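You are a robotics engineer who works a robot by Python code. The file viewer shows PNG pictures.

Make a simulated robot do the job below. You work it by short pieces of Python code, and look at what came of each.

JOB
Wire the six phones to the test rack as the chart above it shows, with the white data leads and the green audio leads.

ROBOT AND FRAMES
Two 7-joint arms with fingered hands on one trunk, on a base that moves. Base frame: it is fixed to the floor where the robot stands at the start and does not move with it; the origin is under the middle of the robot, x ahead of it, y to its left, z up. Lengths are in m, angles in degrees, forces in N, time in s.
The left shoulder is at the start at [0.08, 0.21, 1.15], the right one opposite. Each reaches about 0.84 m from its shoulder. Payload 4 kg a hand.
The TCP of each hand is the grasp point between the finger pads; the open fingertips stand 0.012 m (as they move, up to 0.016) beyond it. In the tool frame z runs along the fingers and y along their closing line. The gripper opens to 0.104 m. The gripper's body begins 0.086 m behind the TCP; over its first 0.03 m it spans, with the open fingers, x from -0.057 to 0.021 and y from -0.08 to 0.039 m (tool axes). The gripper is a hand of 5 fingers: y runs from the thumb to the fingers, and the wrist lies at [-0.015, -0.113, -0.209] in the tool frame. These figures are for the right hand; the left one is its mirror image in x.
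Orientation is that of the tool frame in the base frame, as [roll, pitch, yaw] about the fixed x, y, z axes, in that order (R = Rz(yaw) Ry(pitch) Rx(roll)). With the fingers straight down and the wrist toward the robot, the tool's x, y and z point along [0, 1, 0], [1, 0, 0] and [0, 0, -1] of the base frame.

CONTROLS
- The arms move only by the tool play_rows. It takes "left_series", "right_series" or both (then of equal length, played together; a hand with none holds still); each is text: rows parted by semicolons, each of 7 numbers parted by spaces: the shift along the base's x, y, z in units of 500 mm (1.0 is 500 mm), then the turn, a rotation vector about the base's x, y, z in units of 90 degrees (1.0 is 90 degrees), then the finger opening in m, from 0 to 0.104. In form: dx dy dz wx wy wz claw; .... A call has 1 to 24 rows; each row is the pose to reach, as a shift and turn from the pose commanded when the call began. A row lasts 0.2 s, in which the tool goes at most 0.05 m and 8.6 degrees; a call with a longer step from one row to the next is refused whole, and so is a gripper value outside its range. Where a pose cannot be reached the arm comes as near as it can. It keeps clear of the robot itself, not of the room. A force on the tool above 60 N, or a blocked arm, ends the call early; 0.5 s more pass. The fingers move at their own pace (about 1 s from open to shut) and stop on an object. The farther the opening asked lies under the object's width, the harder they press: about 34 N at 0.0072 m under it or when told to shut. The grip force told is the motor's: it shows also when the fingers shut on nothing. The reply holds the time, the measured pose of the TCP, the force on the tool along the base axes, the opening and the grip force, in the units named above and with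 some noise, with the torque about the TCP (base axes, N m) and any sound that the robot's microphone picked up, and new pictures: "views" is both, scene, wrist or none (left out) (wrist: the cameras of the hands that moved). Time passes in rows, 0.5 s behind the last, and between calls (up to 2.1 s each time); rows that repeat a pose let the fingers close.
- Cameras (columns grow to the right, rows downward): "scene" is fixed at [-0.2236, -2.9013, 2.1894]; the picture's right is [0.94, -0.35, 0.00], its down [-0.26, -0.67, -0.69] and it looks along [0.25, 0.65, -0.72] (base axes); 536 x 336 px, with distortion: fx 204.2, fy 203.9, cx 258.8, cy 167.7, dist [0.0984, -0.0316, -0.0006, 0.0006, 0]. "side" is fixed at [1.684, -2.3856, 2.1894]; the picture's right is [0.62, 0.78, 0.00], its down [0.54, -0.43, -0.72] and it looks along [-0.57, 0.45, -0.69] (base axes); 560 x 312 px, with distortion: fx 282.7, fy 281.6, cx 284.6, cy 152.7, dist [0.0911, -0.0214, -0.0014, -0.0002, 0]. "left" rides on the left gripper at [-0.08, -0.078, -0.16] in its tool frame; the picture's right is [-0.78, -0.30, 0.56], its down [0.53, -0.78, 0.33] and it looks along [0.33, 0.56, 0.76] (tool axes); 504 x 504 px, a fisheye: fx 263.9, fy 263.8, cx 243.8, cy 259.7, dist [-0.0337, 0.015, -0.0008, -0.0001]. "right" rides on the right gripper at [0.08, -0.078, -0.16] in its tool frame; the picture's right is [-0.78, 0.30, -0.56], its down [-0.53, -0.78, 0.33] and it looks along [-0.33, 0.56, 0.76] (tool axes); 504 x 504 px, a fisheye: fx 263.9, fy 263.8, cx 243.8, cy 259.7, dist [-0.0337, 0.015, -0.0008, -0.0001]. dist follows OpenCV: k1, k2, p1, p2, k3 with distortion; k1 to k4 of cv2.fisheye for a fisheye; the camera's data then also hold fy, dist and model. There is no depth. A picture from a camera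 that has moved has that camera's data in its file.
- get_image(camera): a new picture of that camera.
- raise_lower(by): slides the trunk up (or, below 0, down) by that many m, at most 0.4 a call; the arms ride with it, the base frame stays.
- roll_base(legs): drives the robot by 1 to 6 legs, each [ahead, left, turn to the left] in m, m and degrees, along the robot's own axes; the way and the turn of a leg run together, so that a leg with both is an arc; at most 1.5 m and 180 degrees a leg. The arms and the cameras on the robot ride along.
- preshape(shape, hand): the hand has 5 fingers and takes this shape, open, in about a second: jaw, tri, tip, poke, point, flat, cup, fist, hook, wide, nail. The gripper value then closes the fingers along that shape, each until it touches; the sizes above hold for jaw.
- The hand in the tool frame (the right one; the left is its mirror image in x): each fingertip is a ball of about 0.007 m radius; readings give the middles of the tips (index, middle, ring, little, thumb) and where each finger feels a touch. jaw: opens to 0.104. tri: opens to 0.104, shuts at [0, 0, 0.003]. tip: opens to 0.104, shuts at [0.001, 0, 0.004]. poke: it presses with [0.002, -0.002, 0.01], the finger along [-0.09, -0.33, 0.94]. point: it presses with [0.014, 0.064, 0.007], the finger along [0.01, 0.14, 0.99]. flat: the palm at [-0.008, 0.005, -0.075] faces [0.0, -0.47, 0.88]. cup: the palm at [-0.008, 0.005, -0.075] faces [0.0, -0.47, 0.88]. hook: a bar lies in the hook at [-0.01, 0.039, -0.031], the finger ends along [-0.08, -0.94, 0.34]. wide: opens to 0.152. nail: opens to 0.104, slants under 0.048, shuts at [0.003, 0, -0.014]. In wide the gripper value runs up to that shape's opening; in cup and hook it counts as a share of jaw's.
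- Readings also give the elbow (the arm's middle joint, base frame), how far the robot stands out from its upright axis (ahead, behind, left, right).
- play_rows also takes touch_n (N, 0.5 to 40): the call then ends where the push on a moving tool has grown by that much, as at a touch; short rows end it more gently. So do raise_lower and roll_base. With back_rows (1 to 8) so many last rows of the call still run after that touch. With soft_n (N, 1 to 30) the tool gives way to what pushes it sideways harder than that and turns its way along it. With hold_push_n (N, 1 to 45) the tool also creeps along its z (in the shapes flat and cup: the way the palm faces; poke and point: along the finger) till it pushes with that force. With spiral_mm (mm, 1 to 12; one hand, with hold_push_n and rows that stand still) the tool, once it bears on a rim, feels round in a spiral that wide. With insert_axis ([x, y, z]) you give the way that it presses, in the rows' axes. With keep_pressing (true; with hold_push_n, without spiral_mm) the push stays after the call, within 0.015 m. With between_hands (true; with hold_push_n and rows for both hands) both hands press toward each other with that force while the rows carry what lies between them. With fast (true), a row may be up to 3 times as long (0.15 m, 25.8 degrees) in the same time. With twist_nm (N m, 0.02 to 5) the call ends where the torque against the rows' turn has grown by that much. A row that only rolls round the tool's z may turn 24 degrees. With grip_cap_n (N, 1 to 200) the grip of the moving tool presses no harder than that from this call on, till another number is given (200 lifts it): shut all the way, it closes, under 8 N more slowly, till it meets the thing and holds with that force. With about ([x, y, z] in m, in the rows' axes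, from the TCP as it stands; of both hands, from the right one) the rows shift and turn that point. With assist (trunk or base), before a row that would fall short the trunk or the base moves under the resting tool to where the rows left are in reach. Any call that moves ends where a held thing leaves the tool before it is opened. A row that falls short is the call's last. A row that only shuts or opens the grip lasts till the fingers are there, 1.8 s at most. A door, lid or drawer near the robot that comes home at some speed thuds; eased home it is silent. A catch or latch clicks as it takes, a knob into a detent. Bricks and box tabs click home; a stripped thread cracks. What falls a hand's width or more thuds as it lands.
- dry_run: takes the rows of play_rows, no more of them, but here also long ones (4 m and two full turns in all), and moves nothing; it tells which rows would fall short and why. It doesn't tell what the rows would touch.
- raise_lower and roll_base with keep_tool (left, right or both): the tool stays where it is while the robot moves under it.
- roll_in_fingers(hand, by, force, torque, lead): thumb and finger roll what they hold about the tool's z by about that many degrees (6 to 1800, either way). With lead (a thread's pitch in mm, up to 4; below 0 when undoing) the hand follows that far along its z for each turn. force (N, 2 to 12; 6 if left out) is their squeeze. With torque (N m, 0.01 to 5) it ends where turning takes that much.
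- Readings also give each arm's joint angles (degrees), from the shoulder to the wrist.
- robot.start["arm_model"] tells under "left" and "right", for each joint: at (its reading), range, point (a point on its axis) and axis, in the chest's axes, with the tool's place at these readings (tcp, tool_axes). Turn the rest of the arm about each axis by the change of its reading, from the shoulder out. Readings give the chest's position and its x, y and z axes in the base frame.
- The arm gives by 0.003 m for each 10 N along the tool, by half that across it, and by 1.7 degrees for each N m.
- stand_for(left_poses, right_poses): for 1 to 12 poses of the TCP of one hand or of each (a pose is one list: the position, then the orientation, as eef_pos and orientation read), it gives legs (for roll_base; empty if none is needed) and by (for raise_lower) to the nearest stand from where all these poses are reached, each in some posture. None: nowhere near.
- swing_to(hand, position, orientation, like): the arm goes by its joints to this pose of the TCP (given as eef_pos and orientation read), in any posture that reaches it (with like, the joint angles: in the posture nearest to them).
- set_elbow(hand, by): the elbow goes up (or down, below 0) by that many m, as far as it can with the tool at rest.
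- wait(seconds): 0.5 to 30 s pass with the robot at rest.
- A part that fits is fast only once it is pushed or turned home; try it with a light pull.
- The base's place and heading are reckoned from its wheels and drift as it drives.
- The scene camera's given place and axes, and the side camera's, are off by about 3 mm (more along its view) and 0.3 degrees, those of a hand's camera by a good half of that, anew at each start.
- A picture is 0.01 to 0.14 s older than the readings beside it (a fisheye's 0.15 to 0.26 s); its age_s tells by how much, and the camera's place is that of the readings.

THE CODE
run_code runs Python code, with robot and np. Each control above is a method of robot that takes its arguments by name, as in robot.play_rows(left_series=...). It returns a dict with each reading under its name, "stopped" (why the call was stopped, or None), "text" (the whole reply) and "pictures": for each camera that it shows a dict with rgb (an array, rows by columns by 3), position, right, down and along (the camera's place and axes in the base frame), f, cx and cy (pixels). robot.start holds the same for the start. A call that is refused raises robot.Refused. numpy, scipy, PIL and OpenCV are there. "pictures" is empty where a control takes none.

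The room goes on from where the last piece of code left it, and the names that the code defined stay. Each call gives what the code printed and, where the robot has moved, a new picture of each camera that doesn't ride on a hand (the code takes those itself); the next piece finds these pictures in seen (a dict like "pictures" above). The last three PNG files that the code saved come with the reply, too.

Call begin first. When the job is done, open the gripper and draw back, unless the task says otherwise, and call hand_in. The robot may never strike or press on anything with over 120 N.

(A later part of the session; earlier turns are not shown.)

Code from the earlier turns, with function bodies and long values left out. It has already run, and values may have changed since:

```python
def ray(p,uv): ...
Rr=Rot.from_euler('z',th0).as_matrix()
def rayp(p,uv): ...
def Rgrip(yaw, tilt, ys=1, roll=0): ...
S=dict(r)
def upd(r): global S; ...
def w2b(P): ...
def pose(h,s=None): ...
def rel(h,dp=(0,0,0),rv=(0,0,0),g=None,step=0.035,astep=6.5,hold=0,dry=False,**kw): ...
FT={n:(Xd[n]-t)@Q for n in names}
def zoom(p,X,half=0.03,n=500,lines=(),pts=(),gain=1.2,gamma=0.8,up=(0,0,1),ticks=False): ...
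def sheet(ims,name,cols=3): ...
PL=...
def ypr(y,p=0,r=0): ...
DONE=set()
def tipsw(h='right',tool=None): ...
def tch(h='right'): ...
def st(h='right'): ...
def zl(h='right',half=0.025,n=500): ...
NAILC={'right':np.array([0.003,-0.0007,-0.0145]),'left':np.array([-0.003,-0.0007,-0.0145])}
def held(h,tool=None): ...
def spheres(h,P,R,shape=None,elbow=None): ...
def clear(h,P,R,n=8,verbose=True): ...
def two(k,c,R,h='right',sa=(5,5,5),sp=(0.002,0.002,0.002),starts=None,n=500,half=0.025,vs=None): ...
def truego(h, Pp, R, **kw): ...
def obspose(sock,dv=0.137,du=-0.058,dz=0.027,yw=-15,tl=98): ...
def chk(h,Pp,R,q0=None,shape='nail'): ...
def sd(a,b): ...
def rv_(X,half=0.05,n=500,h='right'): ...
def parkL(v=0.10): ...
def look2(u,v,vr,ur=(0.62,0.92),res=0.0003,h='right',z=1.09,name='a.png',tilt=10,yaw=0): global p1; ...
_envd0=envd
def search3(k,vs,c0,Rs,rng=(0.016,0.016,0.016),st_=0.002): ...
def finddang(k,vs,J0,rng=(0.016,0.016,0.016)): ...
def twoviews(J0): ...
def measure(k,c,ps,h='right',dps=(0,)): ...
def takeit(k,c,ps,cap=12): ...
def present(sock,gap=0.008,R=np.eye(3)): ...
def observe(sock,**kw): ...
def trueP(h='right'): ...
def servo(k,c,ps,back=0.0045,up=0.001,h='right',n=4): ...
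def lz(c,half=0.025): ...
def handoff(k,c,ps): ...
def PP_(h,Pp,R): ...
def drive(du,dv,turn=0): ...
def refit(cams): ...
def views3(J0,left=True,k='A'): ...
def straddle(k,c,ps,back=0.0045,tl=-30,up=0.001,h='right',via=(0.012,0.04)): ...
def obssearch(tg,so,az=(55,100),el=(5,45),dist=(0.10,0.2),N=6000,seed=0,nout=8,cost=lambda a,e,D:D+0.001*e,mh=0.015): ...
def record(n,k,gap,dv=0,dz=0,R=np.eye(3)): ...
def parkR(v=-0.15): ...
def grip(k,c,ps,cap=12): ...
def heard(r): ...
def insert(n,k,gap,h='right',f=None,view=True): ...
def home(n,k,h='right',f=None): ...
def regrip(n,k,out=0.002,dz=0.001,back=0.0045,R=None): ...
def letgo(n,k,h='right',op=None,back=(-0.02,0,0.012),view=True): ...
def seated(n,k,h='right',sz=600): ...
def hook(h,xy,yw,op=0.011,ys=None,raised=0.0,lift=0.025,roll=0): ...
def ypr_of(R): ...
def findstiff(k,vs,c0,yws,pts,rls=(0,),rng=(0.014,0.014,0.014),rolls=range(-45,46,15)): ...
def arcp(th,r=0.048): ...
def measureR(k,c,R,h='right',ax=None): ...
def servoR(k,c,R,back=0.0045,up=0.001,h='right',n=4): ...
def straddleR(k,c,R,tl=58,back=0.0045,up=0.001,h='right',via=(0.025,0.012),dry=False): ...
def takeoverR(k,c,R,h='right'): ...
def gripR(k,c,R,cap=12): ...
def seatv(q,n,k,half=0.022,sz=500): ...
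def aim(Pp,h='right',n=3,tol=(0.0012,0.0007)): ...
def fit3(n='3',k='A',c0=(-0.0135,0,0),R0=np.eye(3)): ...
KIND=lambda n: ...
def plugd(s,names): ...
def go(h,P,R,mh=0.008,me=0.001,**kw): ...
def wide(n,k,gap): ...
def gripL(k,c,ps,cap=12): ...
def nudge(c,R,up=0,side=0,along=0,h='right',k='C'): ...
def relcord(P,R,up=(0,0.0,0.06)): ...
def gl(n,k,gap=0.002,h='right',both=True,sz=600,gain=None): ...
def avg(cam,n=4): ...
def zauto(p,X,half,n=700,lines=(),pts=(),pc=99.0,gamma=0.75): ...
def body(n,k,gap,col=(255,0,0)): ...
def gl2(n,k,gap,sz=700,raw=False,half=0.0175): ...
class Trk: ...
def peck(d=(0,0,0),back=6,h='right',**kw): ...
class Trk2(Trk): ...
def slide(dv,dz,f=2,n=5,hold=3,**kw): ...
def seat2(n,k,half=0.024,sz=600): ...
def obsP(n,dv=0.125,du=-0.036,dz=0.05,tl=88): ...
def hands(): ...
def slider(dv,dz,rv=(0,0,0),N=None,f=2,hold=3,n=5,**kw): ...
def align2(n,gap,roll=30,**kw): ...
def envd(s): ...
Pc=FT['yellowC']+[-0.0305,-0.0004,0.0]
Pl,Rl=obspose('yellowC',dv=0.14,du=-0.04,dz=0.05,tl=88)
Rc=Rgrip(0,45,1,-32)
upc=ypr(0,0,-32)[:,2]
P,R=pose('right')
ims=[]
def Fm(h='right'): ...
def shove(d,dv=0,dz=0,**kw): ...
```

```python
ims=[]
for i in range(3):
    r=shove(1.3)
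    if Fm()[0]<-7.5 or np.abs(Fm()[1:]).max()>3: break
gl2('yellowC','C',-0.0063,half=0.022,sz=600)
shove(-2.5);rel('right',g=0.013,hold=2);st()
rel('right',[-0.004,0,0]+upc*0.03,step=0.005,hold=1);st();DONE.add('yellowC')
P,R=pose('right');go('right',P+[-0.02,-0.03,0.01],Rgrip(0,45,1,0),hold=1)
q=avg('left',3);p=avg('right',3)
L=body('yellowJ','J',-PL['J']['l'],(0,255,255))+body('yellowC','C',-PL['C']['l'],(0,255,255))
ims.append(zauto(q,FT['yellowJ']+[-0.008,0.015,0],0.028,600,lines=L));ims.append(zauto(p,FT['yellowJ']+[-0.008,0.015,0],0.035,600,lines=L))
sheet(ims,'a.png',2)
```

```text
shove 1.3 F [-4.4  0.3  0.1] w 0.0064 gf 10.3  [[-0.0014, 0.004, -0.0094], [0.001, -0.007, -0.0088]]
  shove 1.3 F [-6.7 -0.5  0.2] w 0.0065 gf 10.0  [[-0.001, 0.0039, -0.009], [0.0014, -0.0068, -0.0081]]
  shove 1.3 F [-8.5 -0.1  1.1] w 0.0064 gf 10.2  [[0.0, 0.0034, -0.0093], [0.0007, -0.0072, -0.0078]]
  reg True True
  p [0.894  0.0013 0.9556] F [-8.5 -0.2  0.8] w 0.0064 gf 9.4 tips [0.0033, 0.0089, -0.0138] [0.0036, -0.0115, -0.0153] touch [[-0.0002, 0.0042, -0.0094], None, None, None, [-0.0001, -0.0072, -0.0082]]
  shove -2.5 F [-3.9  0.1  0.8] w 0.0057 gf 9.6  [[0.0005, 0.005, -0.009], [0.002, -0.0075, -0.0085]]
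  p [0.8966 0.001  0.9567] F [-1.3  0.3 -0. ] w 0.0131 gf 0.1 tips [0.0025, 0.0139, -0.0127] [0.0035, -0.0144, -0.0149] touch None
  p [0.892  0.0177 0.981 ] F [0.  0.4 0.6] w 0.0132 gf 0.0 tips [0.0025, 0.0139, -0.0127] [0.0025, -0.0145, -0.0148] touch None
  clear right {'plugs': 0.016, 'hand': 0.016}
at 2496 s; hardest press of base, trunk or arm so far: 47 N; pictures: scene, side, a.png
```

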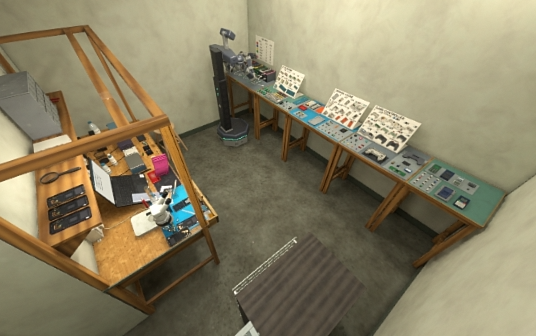

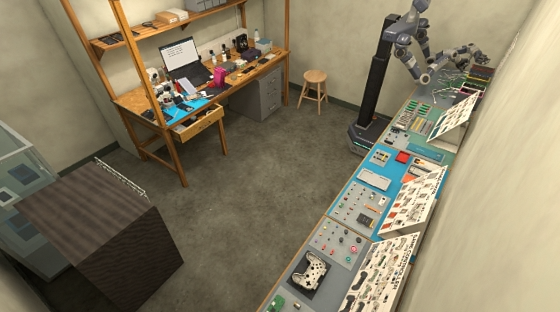

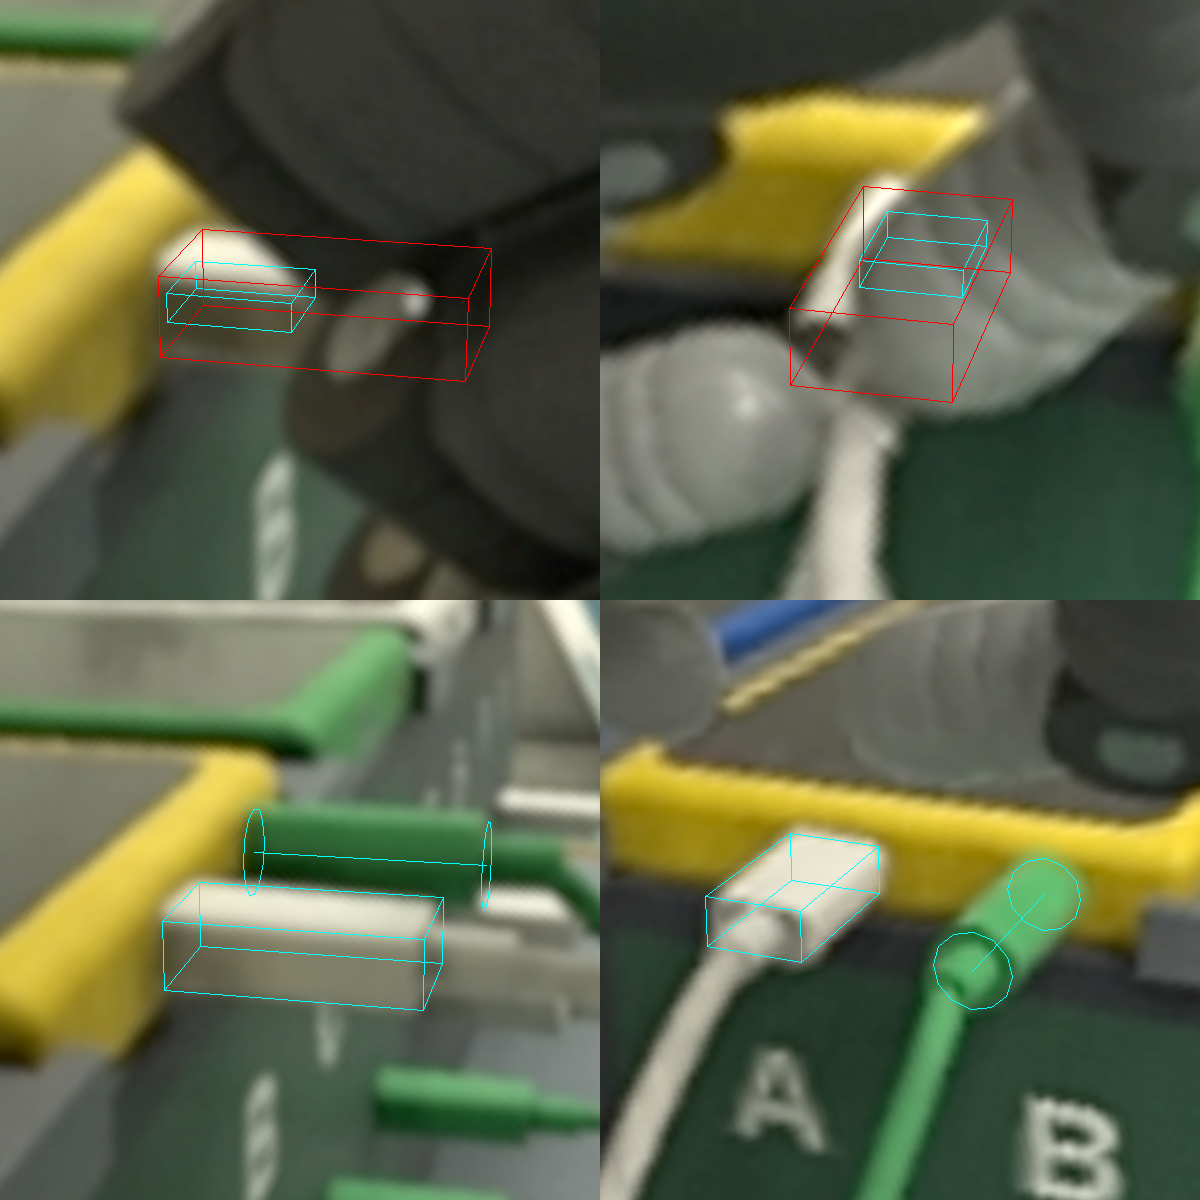

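```python
ims=[]
def parkL2(v=0.15):
    P,R=pose('left');go('left',P+[-0.02,0.035,0.03],R);go('left',np.array([0.90,v,1.11]),Rgrip(0,75,-1))
parkL2(0.17)
P,R=pose('right');go('right',P+[-0.03,-0.02,0.05],R)
look2(0.68,-0.08,(-0.24,0.16),ur=(0.56,0.92),res=0.0003,z=1.14,name='a.png')
```

```text
reg right 5 0 dTCP mm [-0.3 -0.2  0.6] drot [-0.04  0.01  0.  ] med 0.31
at 2503 s; hardest press of base, trunk or arm so far: 47 N; pictures: scene, side, a.png
```

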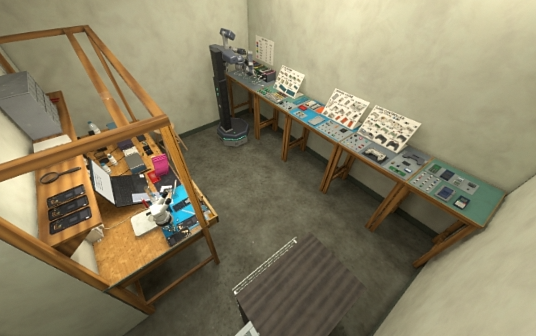

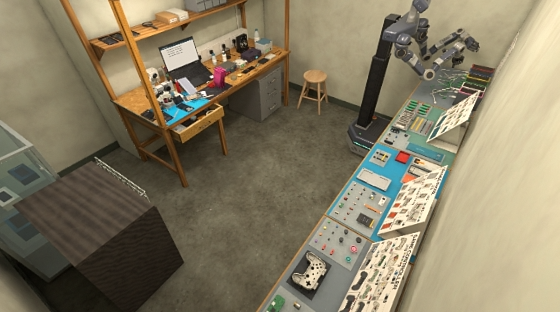

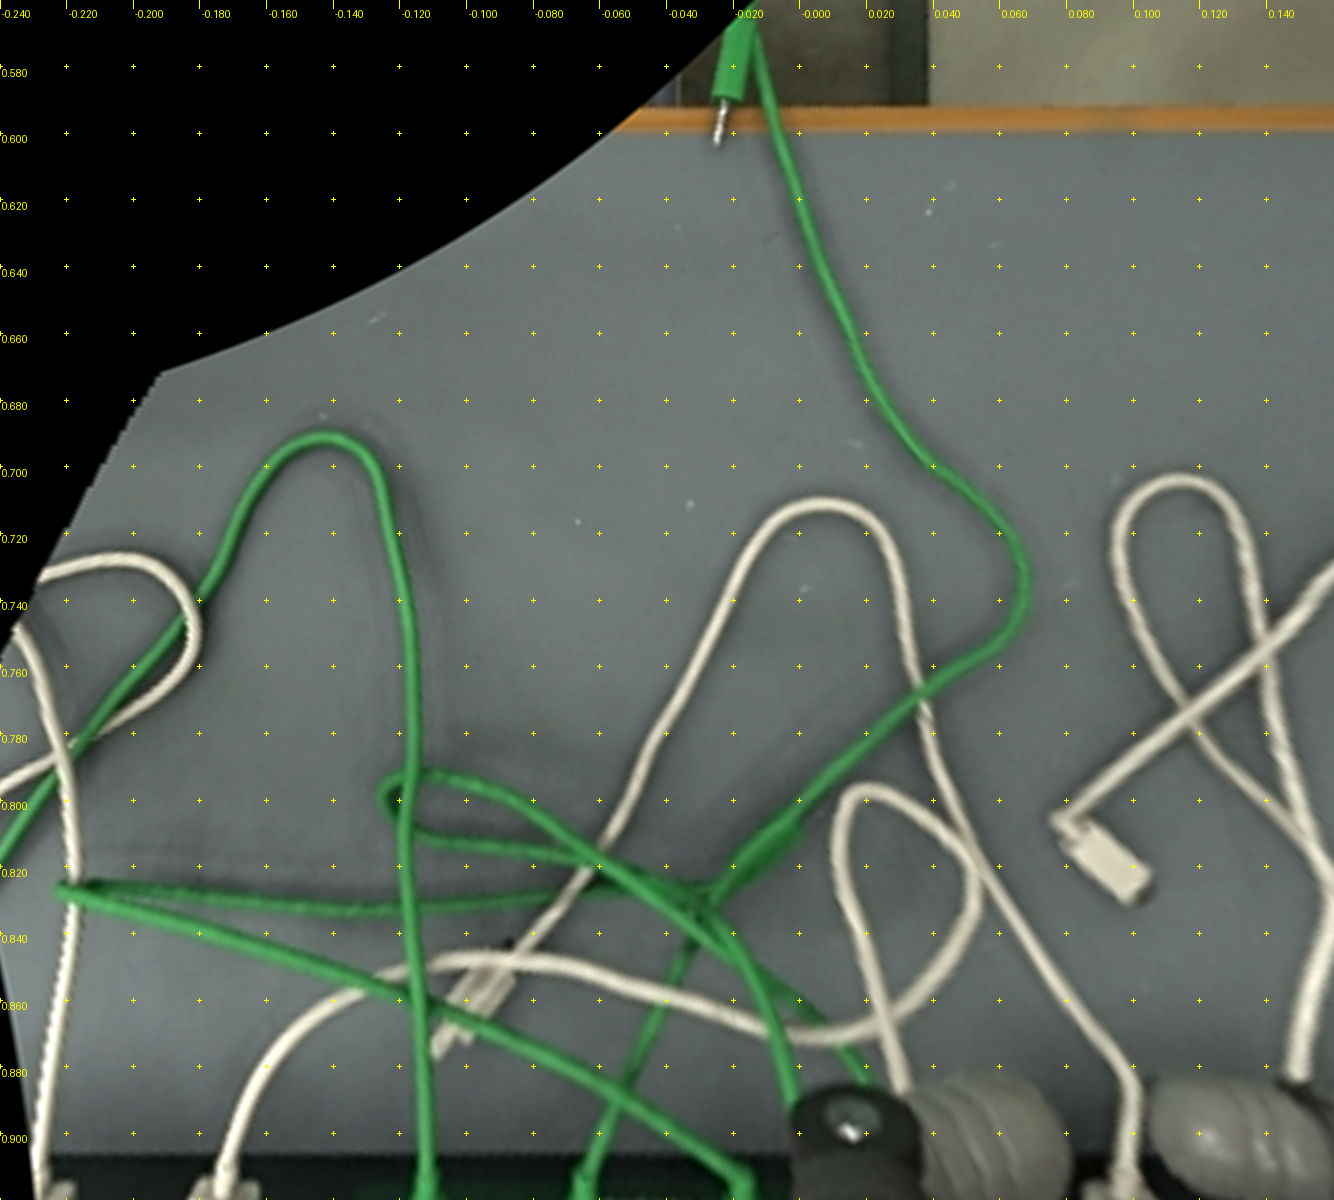

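```python
ims=[]
P,R=pose('right');go('right',P+[0,-0.18,0],R)
truego('left',[0.78,0.02,1.02],Rgrip(-15,30,-1))
truego('left',[0.763,-0.035,0.95],Rgrip(-27,0,-1))
hook('left',(0.7655,-0.0367),-27,op=0.011,ys=-1)
sheet(ims,'a.png',2)
```

```text
elbow -> [0.55 0.16 0.98]
  hook err mm [1.7 2.3 0. ] False
  hook err mm [ 0.4 -0.1  0. ] False
  p [ 0.77   -0.0391  0.8426] F [-0.4  0.3  1.9] w 0.0117 gf 0.0 tips [-0.0031, 0.0132, -0.0139] [-0.0033, -0.0128, -0.0142] touch [[-0.0059, 0.0174, -0.0076], None, None, None, [-0.0014, -0.0123, -0.007]]
  p [ 0.769  -0.0391  0.8444] F [-0.7 -0.2  3.2] w 0.0001 gf 5.6 tips [-0.0039, 0.0048, -0.0124] [-0.0032, -0.0093, -0.0143] touch [[-0.0069, 0.0081, -0.0067], None, None, None, None]
at 2524 s; hardest press of base, trunk or arm so far: 47 N; pictures: scene, side, a.png
```

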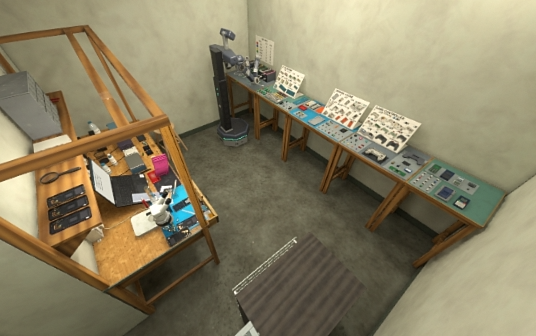

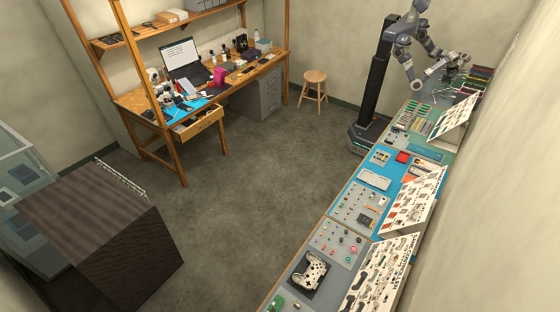

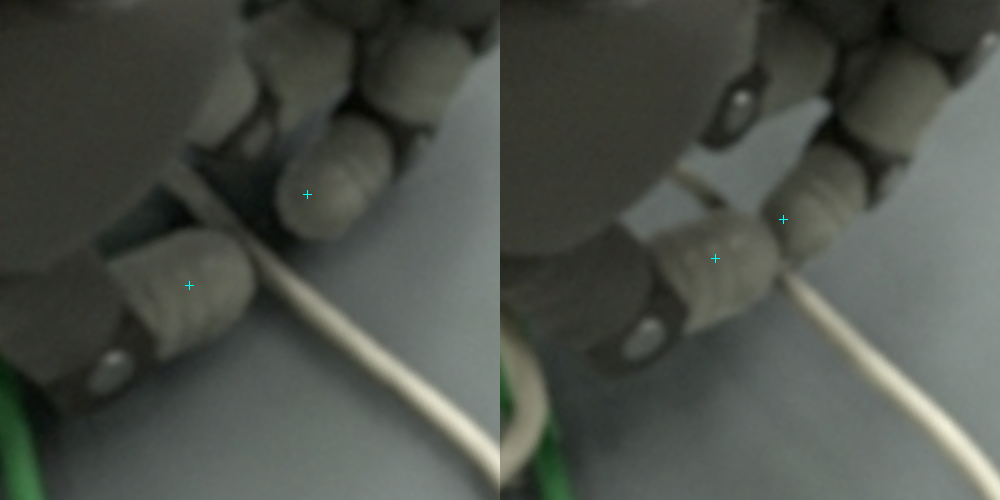

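```python
ims=[]
truego('left',[0.72,-0.018,0.885],Rgrip(-27,0,-1),step=0.012);st('left');rv_((0.79,-0.06,0.86),0.11,600)
truego('left',[0.675,0.0,0.90],Rgrip(-30,10,-1),step=0.012);st('left');rv_((0.76,-0.05,0.86),0.11,600)
sheet(ims,'a.png',2)
```

```text
p [ 0.7229 -0.0222  0.8711] F [-0.7 -0.5 -0.1] w 0.0001 gf 5.7 tips [-0.0039, 0.0048, -0.0124] [-0.0032, -0.0093, -0.0143] touch None
  elbow -> [0.52 0.15 0.96]
  p [ 0.6787 -0.0049  0.8855] F [ 0.2 -0.8  0. ] w 0.0001 gf 6.6 tips [-0.0039, 0.0048, -0.0124] [-0.0032, -0.0093, -0.0143] touch None
at 2529 s; hardest press of base, trunk or arm so far: 47 N; pictures: scene, side, a.png
```

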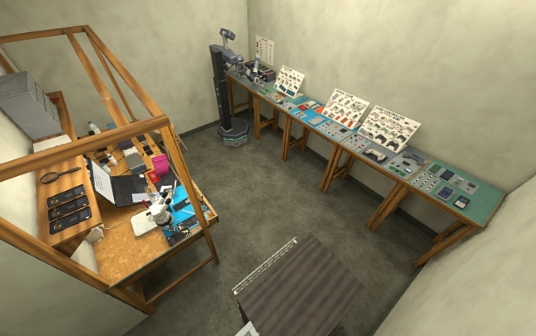

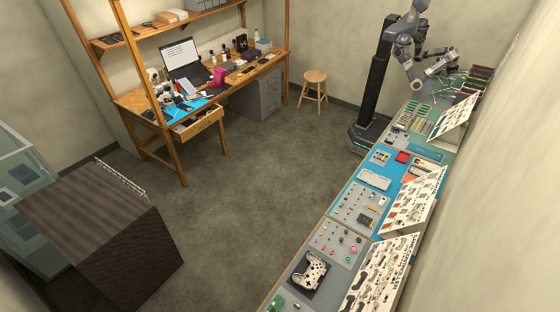

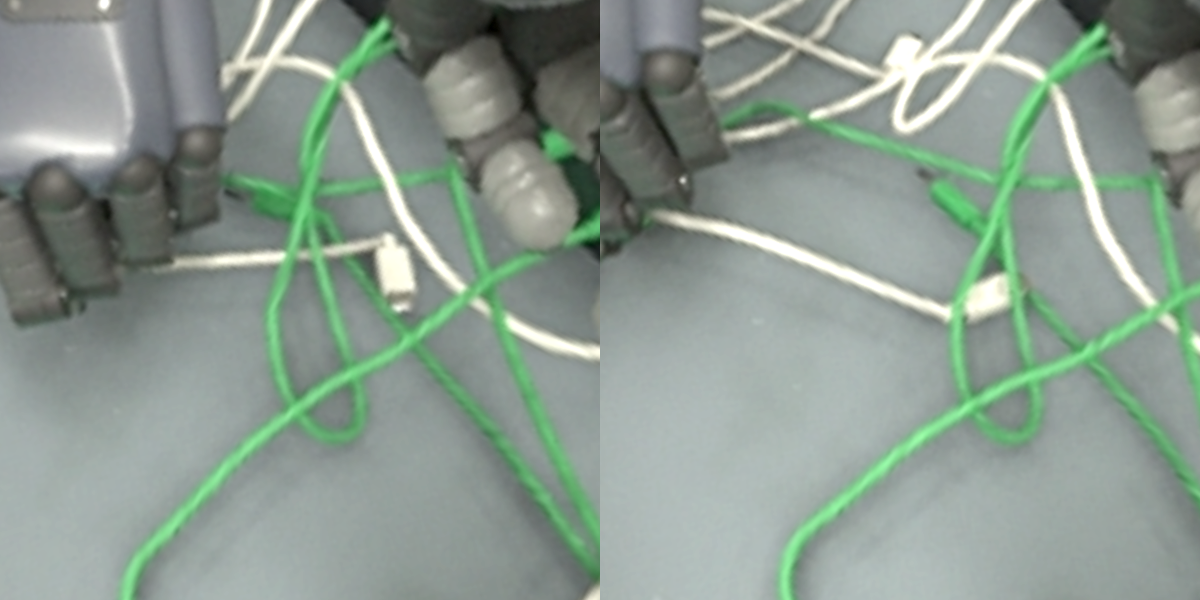

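```python
ims=[]
truego('left',[0.655,0.015,0.905],Rgrip(-55,10,-1),step=0.012,astep=5);st('left');rv_((0.74,-0.05,0.86),0.12,600)
truego('left',[0.675,0.01,0.97],Rgrip(-55,10,-1),step=0.012);st('left');rv_((0.74,-0.05,0.88),0.12,600)
truego('left',[0.69,0.01,1.02],Rgrip(-55,10,-1),step=0.012,hold=3);st('left');rv_((0.74,-0.05,0.92),0.12,600)
sheet(ims,'a.png',3)
```

```text
elbow -> [0.47 0.2  0.97]
  elbow -> [0.48 0.2  0.98]
  p [0.6594 0.0076 0.8926] F [ 0.1 -0.  -0.2] w 0.0001 gf 5.6 tips [-0.0039, 0.0048, -0.0124] [-0.0032, -0.0093, -0.0143] touch None
  elbow -> [0.49 0.21 0.99]
  elbow -> [0.5  0.23 1.01]
  elbow -> [0.51 0.23 1.02]
  p [0.6783 0.0051 0.9575] F [ 0.1 -0.3 -1. ] w 0.0001 gf 6.2 tips [-0.0039, 0.0048, -0.0124] [-0.0032, -0.0093, -0.0143] touch None
  elbow -> [0.53 0.24 1.04]
  elbow -> [0.54 0.24 1.05]
  elbow -> [0.55 0.25 1.07]
  p [0.6941 0.0031 1.0055] F [ 0.1  0.1 -0.3] w 0.0001 gf 6.4 tips [-0.0039, 0.0048, -0.0124] [-0.0032, -0.0093, -0.0143] touch None
at 2544 s; hardest press of base, trunk or arm so far: 47 N; pictures: scene, side, a.png
```

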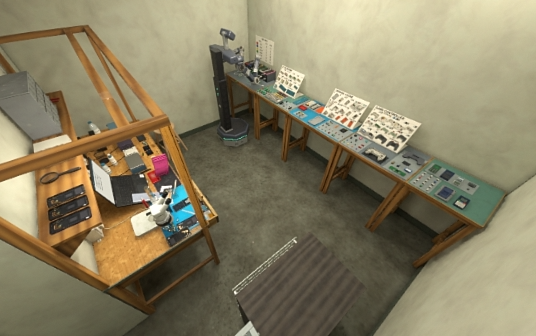

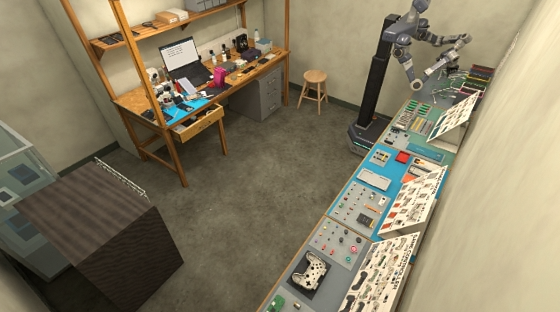

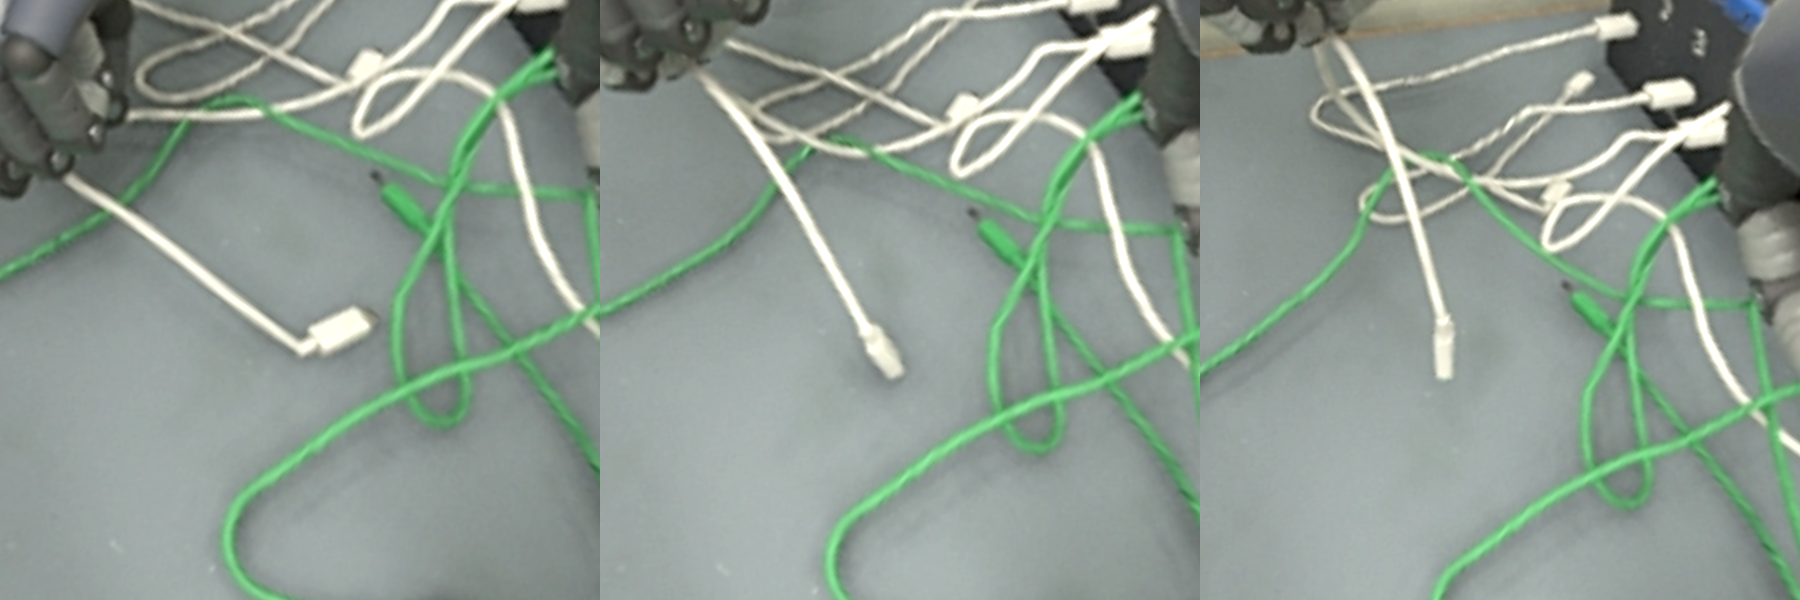

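```python
ims=[]
truego('left',[0.705,-0.04,1.03],Rgrip(-42,22,-1),step=0.01,astep=4,hold=3);st('left');print(w2b(S['left_elbow']))
upd(robot.wait(seconds=1.5))
q=rv_((0.74,-0.08,0.93),0.12,600)
sheet(ims,'a.png',3)
```

```text
elbow -> [0.56 0.25 1.08]
  elbow -> [0.56 0.23 1.05]
  elbow -> [0.56 0.21 1.02]
  p [ 0.7111 -0.0497  1.0163] F [ 0.4 -0.6 -0.3] w 0.0001 gf 5.5 tips [-0.0039, 0.0048, -0.0124] [-0.0032, -0.0093, -0.0143] touch None
[0.5512 0.2139 1.0216]
at 2552 s; hardest press of base, trunk or arm so far: 47 N; pictures: scene, side, a.png
```

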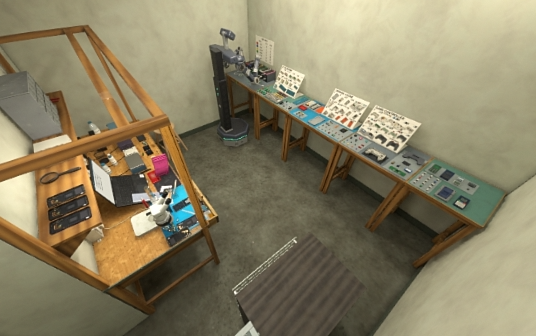

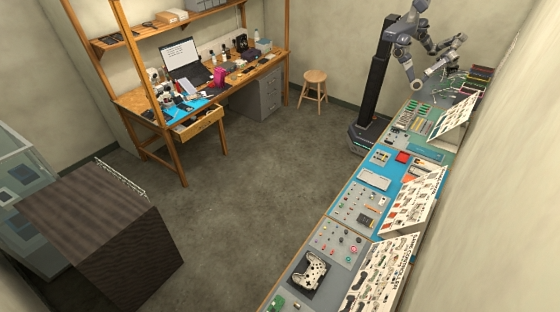

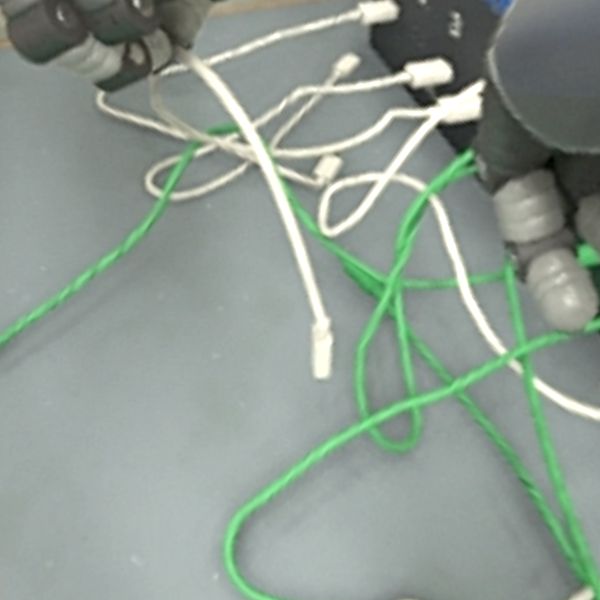

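```python
def jest(q,im,xy,yw):
    uv=im.inv(*xy);o=np.array(q['position']);d=rayp(q,uv)
    d=d[1] if isinstance(d,tuple) else d
    n=ypr(yw)[:,1];P=tipsw('left').mean(0);t=((P-o)@n)/(d@n);return o+t*d
J0=jest(q,ims[-1],(321,318),-42);print(J0,np.linalg.norm(J0-tipsw('left').mean(0)))
```

```text
[ 0.75   -0.0817  0.9178] 0.12429994656441137
at 2552 s; hardest press of base, trunk or arm so far: 47 N; pictures: none, as the robot has not moved
```

```python
def jest(q,im,xy,yw):
    uv=im.inv(*xy);o=np.array(q['position']);d=ray(q,np.array(uv,float))
    n=ypr(yw)[:,1];P=tipsw('left').mean(0);t=((P-o)@n)/(d@n);return o+t*d
J0=jest(q,ims[-1],(321,318),-42);print(J0,np.linalg.norm(J0-tipsw('left').mean(0)))
ims=[]
P,R=pose('right');print(P)
vs=views3(J0,left=False)
for v in vs: ims.append(zoom(v,J0-[0,0,0.015],0.05,500,pts=[J0]))
sheet(ims,'a.png',3)
```

```text
[ 0.749  -0.0807  0.9166] 0.12464416133171302
[ 0.7873 -0.1852  0.9977]
  reg [True, False]
at 2557 s; hardest press of base, trunk or arm so far: 47 N; pictures: scene, side, a.png
```

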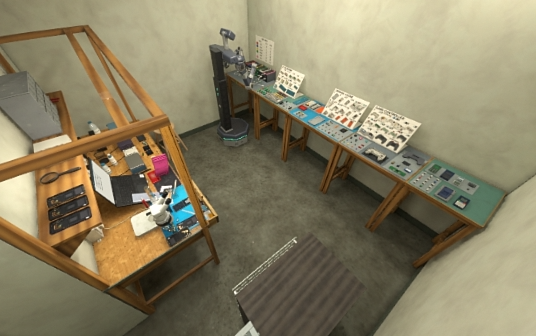

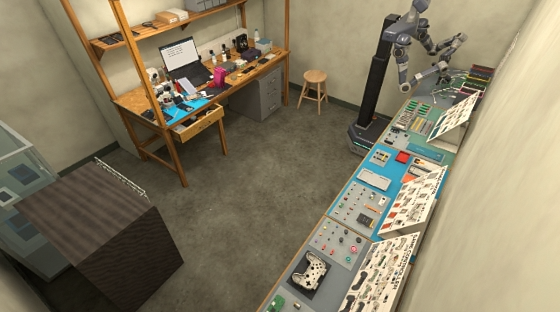

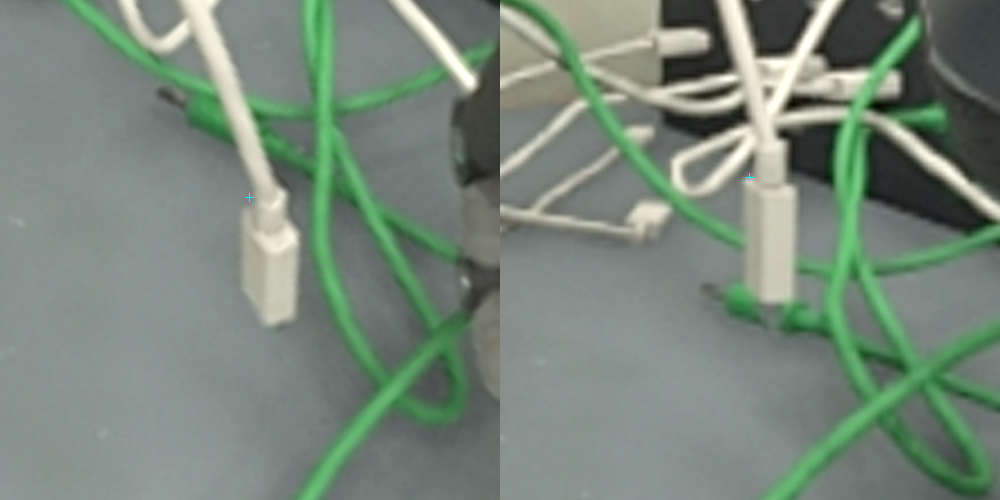

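```python
def tri(vs,ims_,pts):
    A=np.zeros((3,3));b=np.zeros(3)
    for v,im,xy in zip(vs,ims_,pts):
        d=ray(v,np.array(im.inv(*xy),float));M=np.eye(3)-np.outer(d,d);A+=M;b+=M@np.array(v['position'])
    return np.linalg.solve(A,b)
X=tri(vs,ims[:2],[(272,192),(270,143)]);print(X)
ims=[]
c,ps=finddang('C',vs,X,(0.005,0.005,0.005))
sheet(ims,'a.png',3)
```

```text
[ 0.7479 -0.0887  0.9251]
  search [(70.2, -15), (67.7, 0), (67.5, -30), (63.6, -45)]
  dang [ 0.7462 -0.0896  0.9073] psi -13.5 axis [-0.014 -0.001 -1.   ] inl 151 / 170
at 2557 s; hardest press of base, trunk or arm so far: 47 N; pictures: a.png
```

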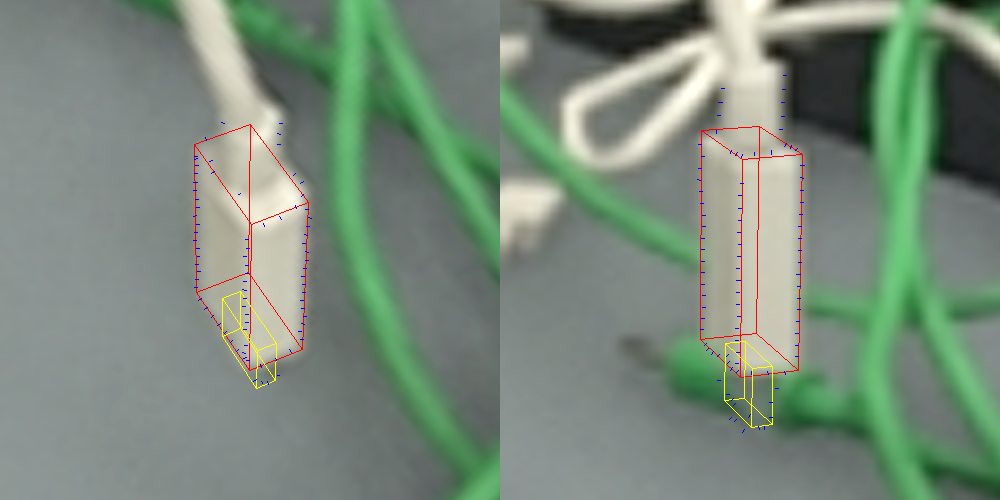

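```python
ims=[]
c,ps=straddle('C',c,ps,back=0.0045,via=(0.018,0.025));st();print(hands())
p=nudge(c,ypr(ps,90,0))
ims[0]=ims[0].resize((600,600))
sheet(ims,'a.png',3)
```

```text
tips in plug frame mm (along,side,up) [[-2.4, 17.0, 3.1], [-4.1, -17.0, 2.8]] shift -0.7 psi -15.0 True
   off [-0.7  0.7 -2.5]
  tips in plug frame mm (along,side,up) [[-3.1, 17.2, 2.8], [-4.8, -16.8, 2.5]] shift 0.0 psi -15.3 True
   off [-0.   0.5 -2.2]
  tips in plug frame mm (along,side,up) [[-2.9, 19.5, -0.2], [-4.6, -14.5, -0.5]] shift 0.9 psi -16.0 True
   off [-0.2 -1.8  0.8]
  tips in plug frame mm (along,side,up) [[-5.9, 17.2, -0.9], [-7.5, -16.8, -1.2]] shift -0.5 psi -15.1 True
   off [2.7 0.5 1.6]
  p [ 0.7414 -0.0885  0.8989] F [-0.   0.  -0.2] w 0.0171 gf 0.1 tips [0.0027, 0.017, -0.0131] [0.0036, -0.017, -0.0145] touch None
0.065
at 2568 s; hardest press of base, trunk or arm so far: 47 N; pictures: scene, side, a.png
```

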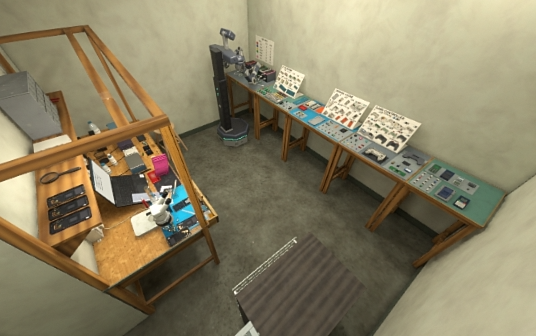

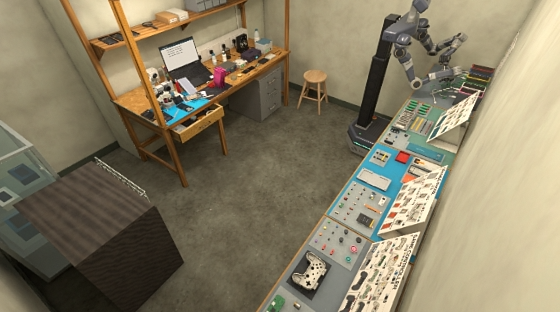

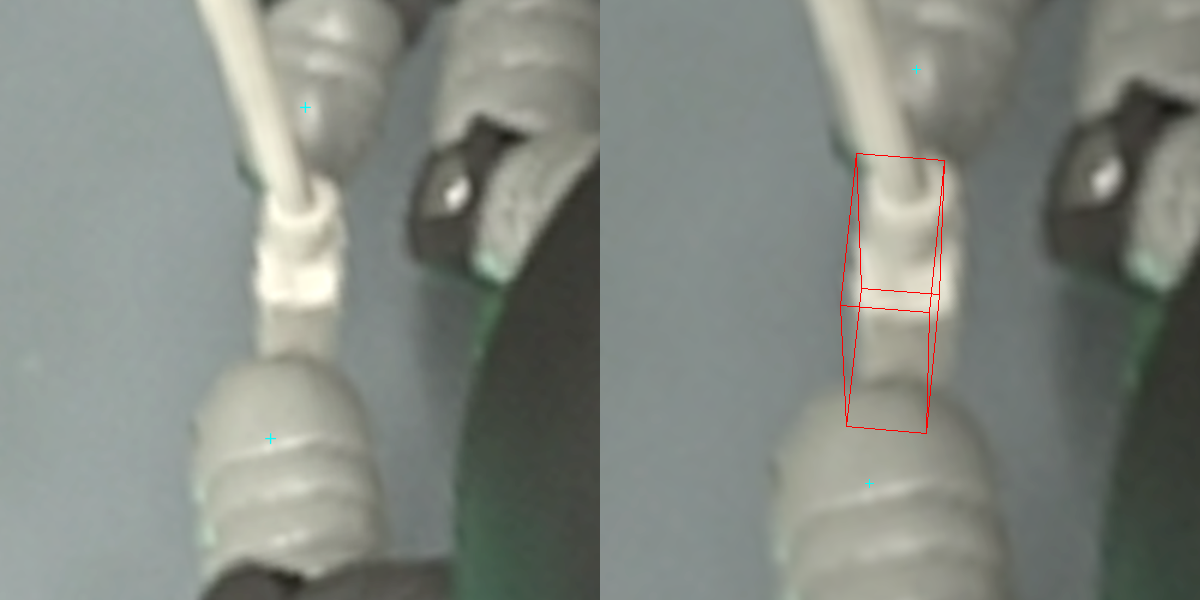

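```python
ims=[]
R_=ypr(ps,90,0)
p=nudge(c,R_,up=1.2,along=1.2)
print(((p['tool'][0]+p['tool'][1]@NAILC['right']-c)@R_*1e3).round(1))
sheet(ims,'a.png',3)
```

```text
[-5.6 -0.4 -0.1]
at 2569 s; hardest press of base, trunk or arm so far: 47 N; pictures: scene, side, a.png
```

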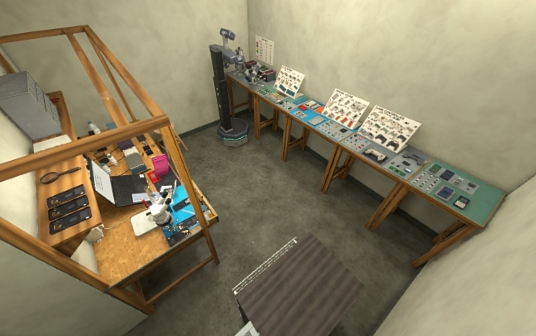

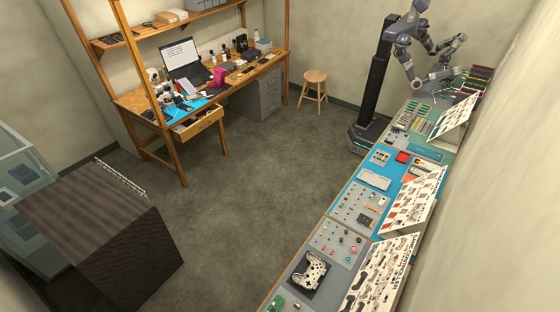

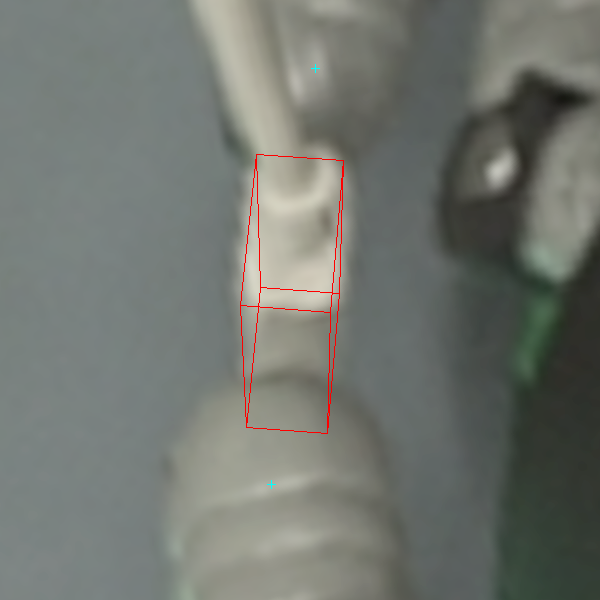

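```python
ims=[]
gripL('C',c,ps,10);zl('right',0.025,600)
for Pp_,R__ in [((0.675,-0.025,0.965),Rgrip(-35,15,-1))]:
    print(clear('left',np.array(Pp_)-R__@NAILC['left'],R__))
sheet(ims,'a.png',3)
```

```text
p [ 0.7416 -0.0884  0.8974] F [-0.  -0.1  0. ] w 0.0073 gf 4.5 tips [0.0041, 0.0096, -0.012] [0.0032, -0.0132, -0.015] touch [[0.0006, 0.0048, -0.0097], None, None, None, [-0.0005, -0.0088, -0.0084]]
  p [ 0.7416 -0.0884  0.8974] F [-0.2 -0.   0. ] w 0.0065 gf 10.3 tips [0.0054, 0.0104, -0.0131] [0.0032, -0.0132, -0.015] touch [[-0.0001, 0.0048, -0.0084], None, None, None, [0.0003, -0.0085, -0.0082]]
  in tool [ 2.  -1.  -8.5]
{'rack': np.float64(0.17995251318405237), 'table': np.float64(0.10451703708685546), 'wall': np.float64(0.07010949763895669), 'board': np.float64(0.452216414107816), 'board2': np.float64(0.4663780792319757), 'bits': np.float64(0.3950999304818379), 'plugs': np.float64(0.15182801156151896), 'hand': np.float64(0.0668489931385439)}
at 2572 s; hardest press of base, trunk or arm so far: 47 N; pictures: scene, side, a.png
```

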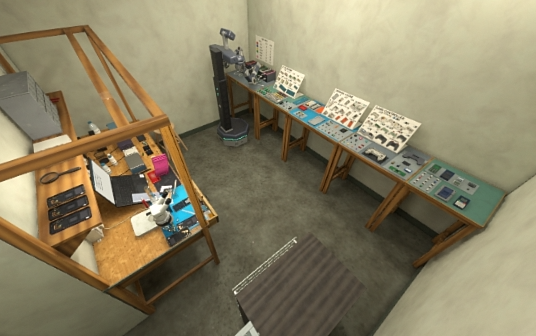

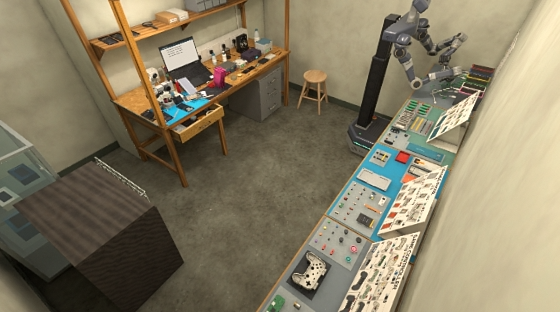

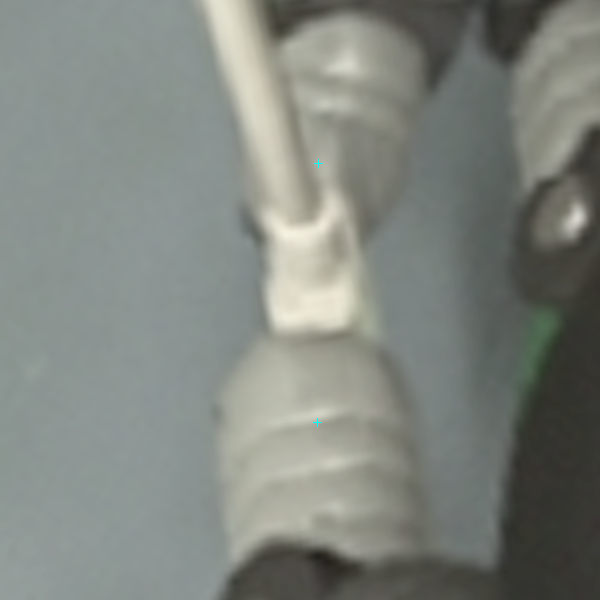

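```python
ims=[]
relcord((0.675,-0.02,0.955),Rgrip(-30,15,-1),up=(0,0.0,0.05));st()
truego('left',[0.74,0.06,1.08],Rgrip(-10,55,-1),g=0.022);st();print(w2b(S['left_elbow']))
rv_((0.72,-0.03,0.88),0.12,600)
sheet(ims,'a.png',3)
```

```text
elbow -> [0.55 0.19 1.01]
  elbow -> [0.54 0.19 0.99]
  elbow -> [0.48 0.17 0.96]
  elbow -> [0.51 0.19 0.98]
  p [ 0.7429 -0.0881  0.8972] F [0.  0.1 0.1] w 0.0062 gf 9.5 tips [0.0054, 0.0104, -0.0131] [0.0038, -0.0135, -0.0154] touch [[0.0014, 0.0053, -0.0085], None, None, None, [0.0007, -0.0078, -0.008]]
  elbow -> [0.52 0.2  0.99]
  elbow -> [0.5  0.2  0.99]
  elbow -> [0.5  0.18 0.97]
  elbow -> [0.48 0.18 0.96]
  p [ 0.743  -0.0883  0.8972] F [ 0.6  0.  -0.1] w 0.0054 gf 10.1 tips [0.0036, 0.0098, -0.0122] [0.0038, -0.0135, -0.0154] touch [[0.001, 0.005, -0.0073], None, None, None, [0.0002, -0.0067, -0.0068]]
[0.4529 0.1788 0.9564]
at 2590 s; hardest press of base, trunk or arm so far: 47 N; pictures: scene, side, a.png
```

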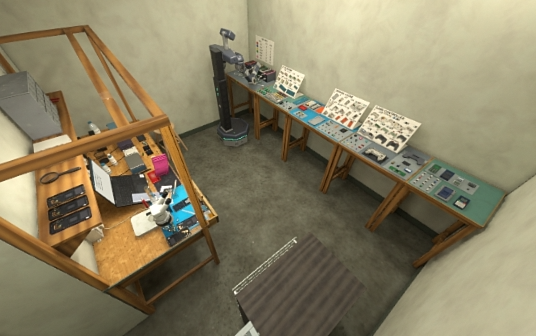

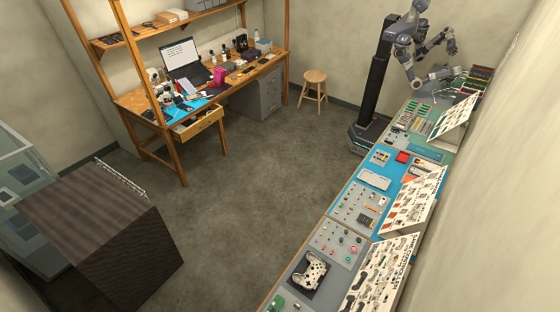

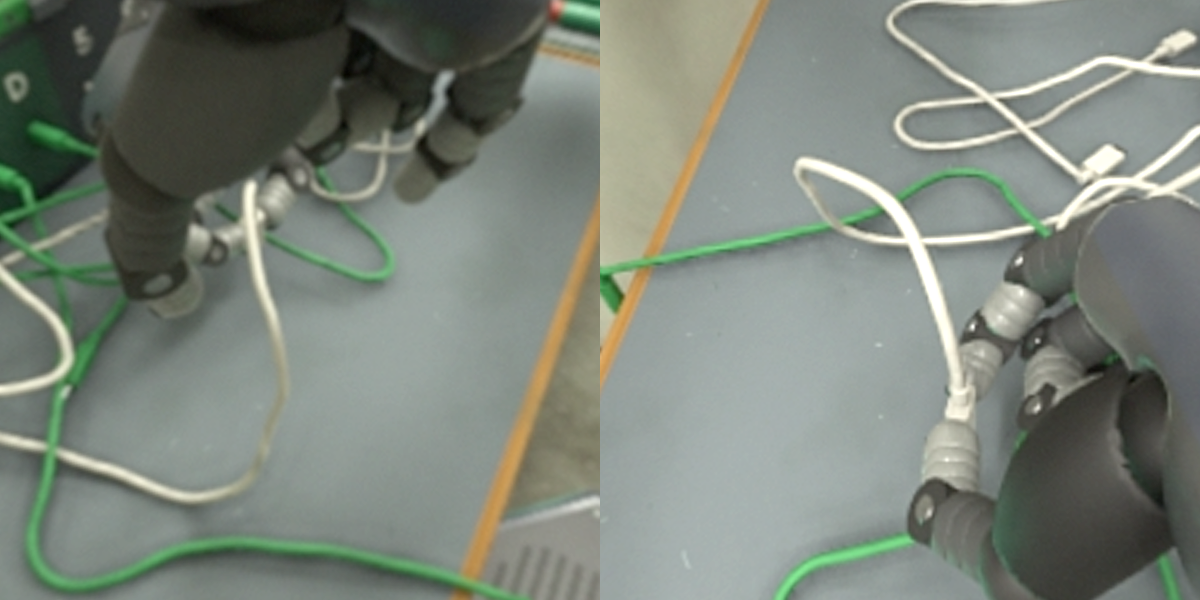

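```python
ims=[]
p=avg('right',3);q=avg('left',3)
c1,R1=held('right',p['tool'])
ims.append(zauto(p,c1,0.02,600));ims.append(zauto(q,c1,0.025,600))
c2,R2=two('C',c1,R1,vs=[p,q],sa=(12,10,5),starts=[((0,0,0),(0,0,0)),((0,0,0),(0,-10,0)),((0,0,0),(0,-10,10)),((0,0,0),(0,-10,-10))],n=600,half=0.022)
print(ypr_of(R1.T@R2));st()
sheet(ims,'a.png',2)
```

```text
fit C c [ 0.7447 -0.0897  0.9081] ypr [-4.1 79.  -0.6] score 18.6 inl 40 / 42
   nose [ 0.748  -0.0899  0.891 ] in tool [ 2.6 -1.3 -9.4]
[  1.8 -10.9 -10.2]
  p [ 0.7429 -0.0881  0.8972] F [ 0.1 -0.   0.1] w 0.0054 gf 9.7 tips [0.0036, 0.0098, -0.0122] [0.0038, -0.0135, -0.0154] touch [[0.0011, 0.0051, -0.0072], None, None, None, [-0.0004, -0.0071, -0.0079]]
at 2591 s; hardest press of base, trunk or arm so far: 47 N; pictures: scene, side, a.png
```

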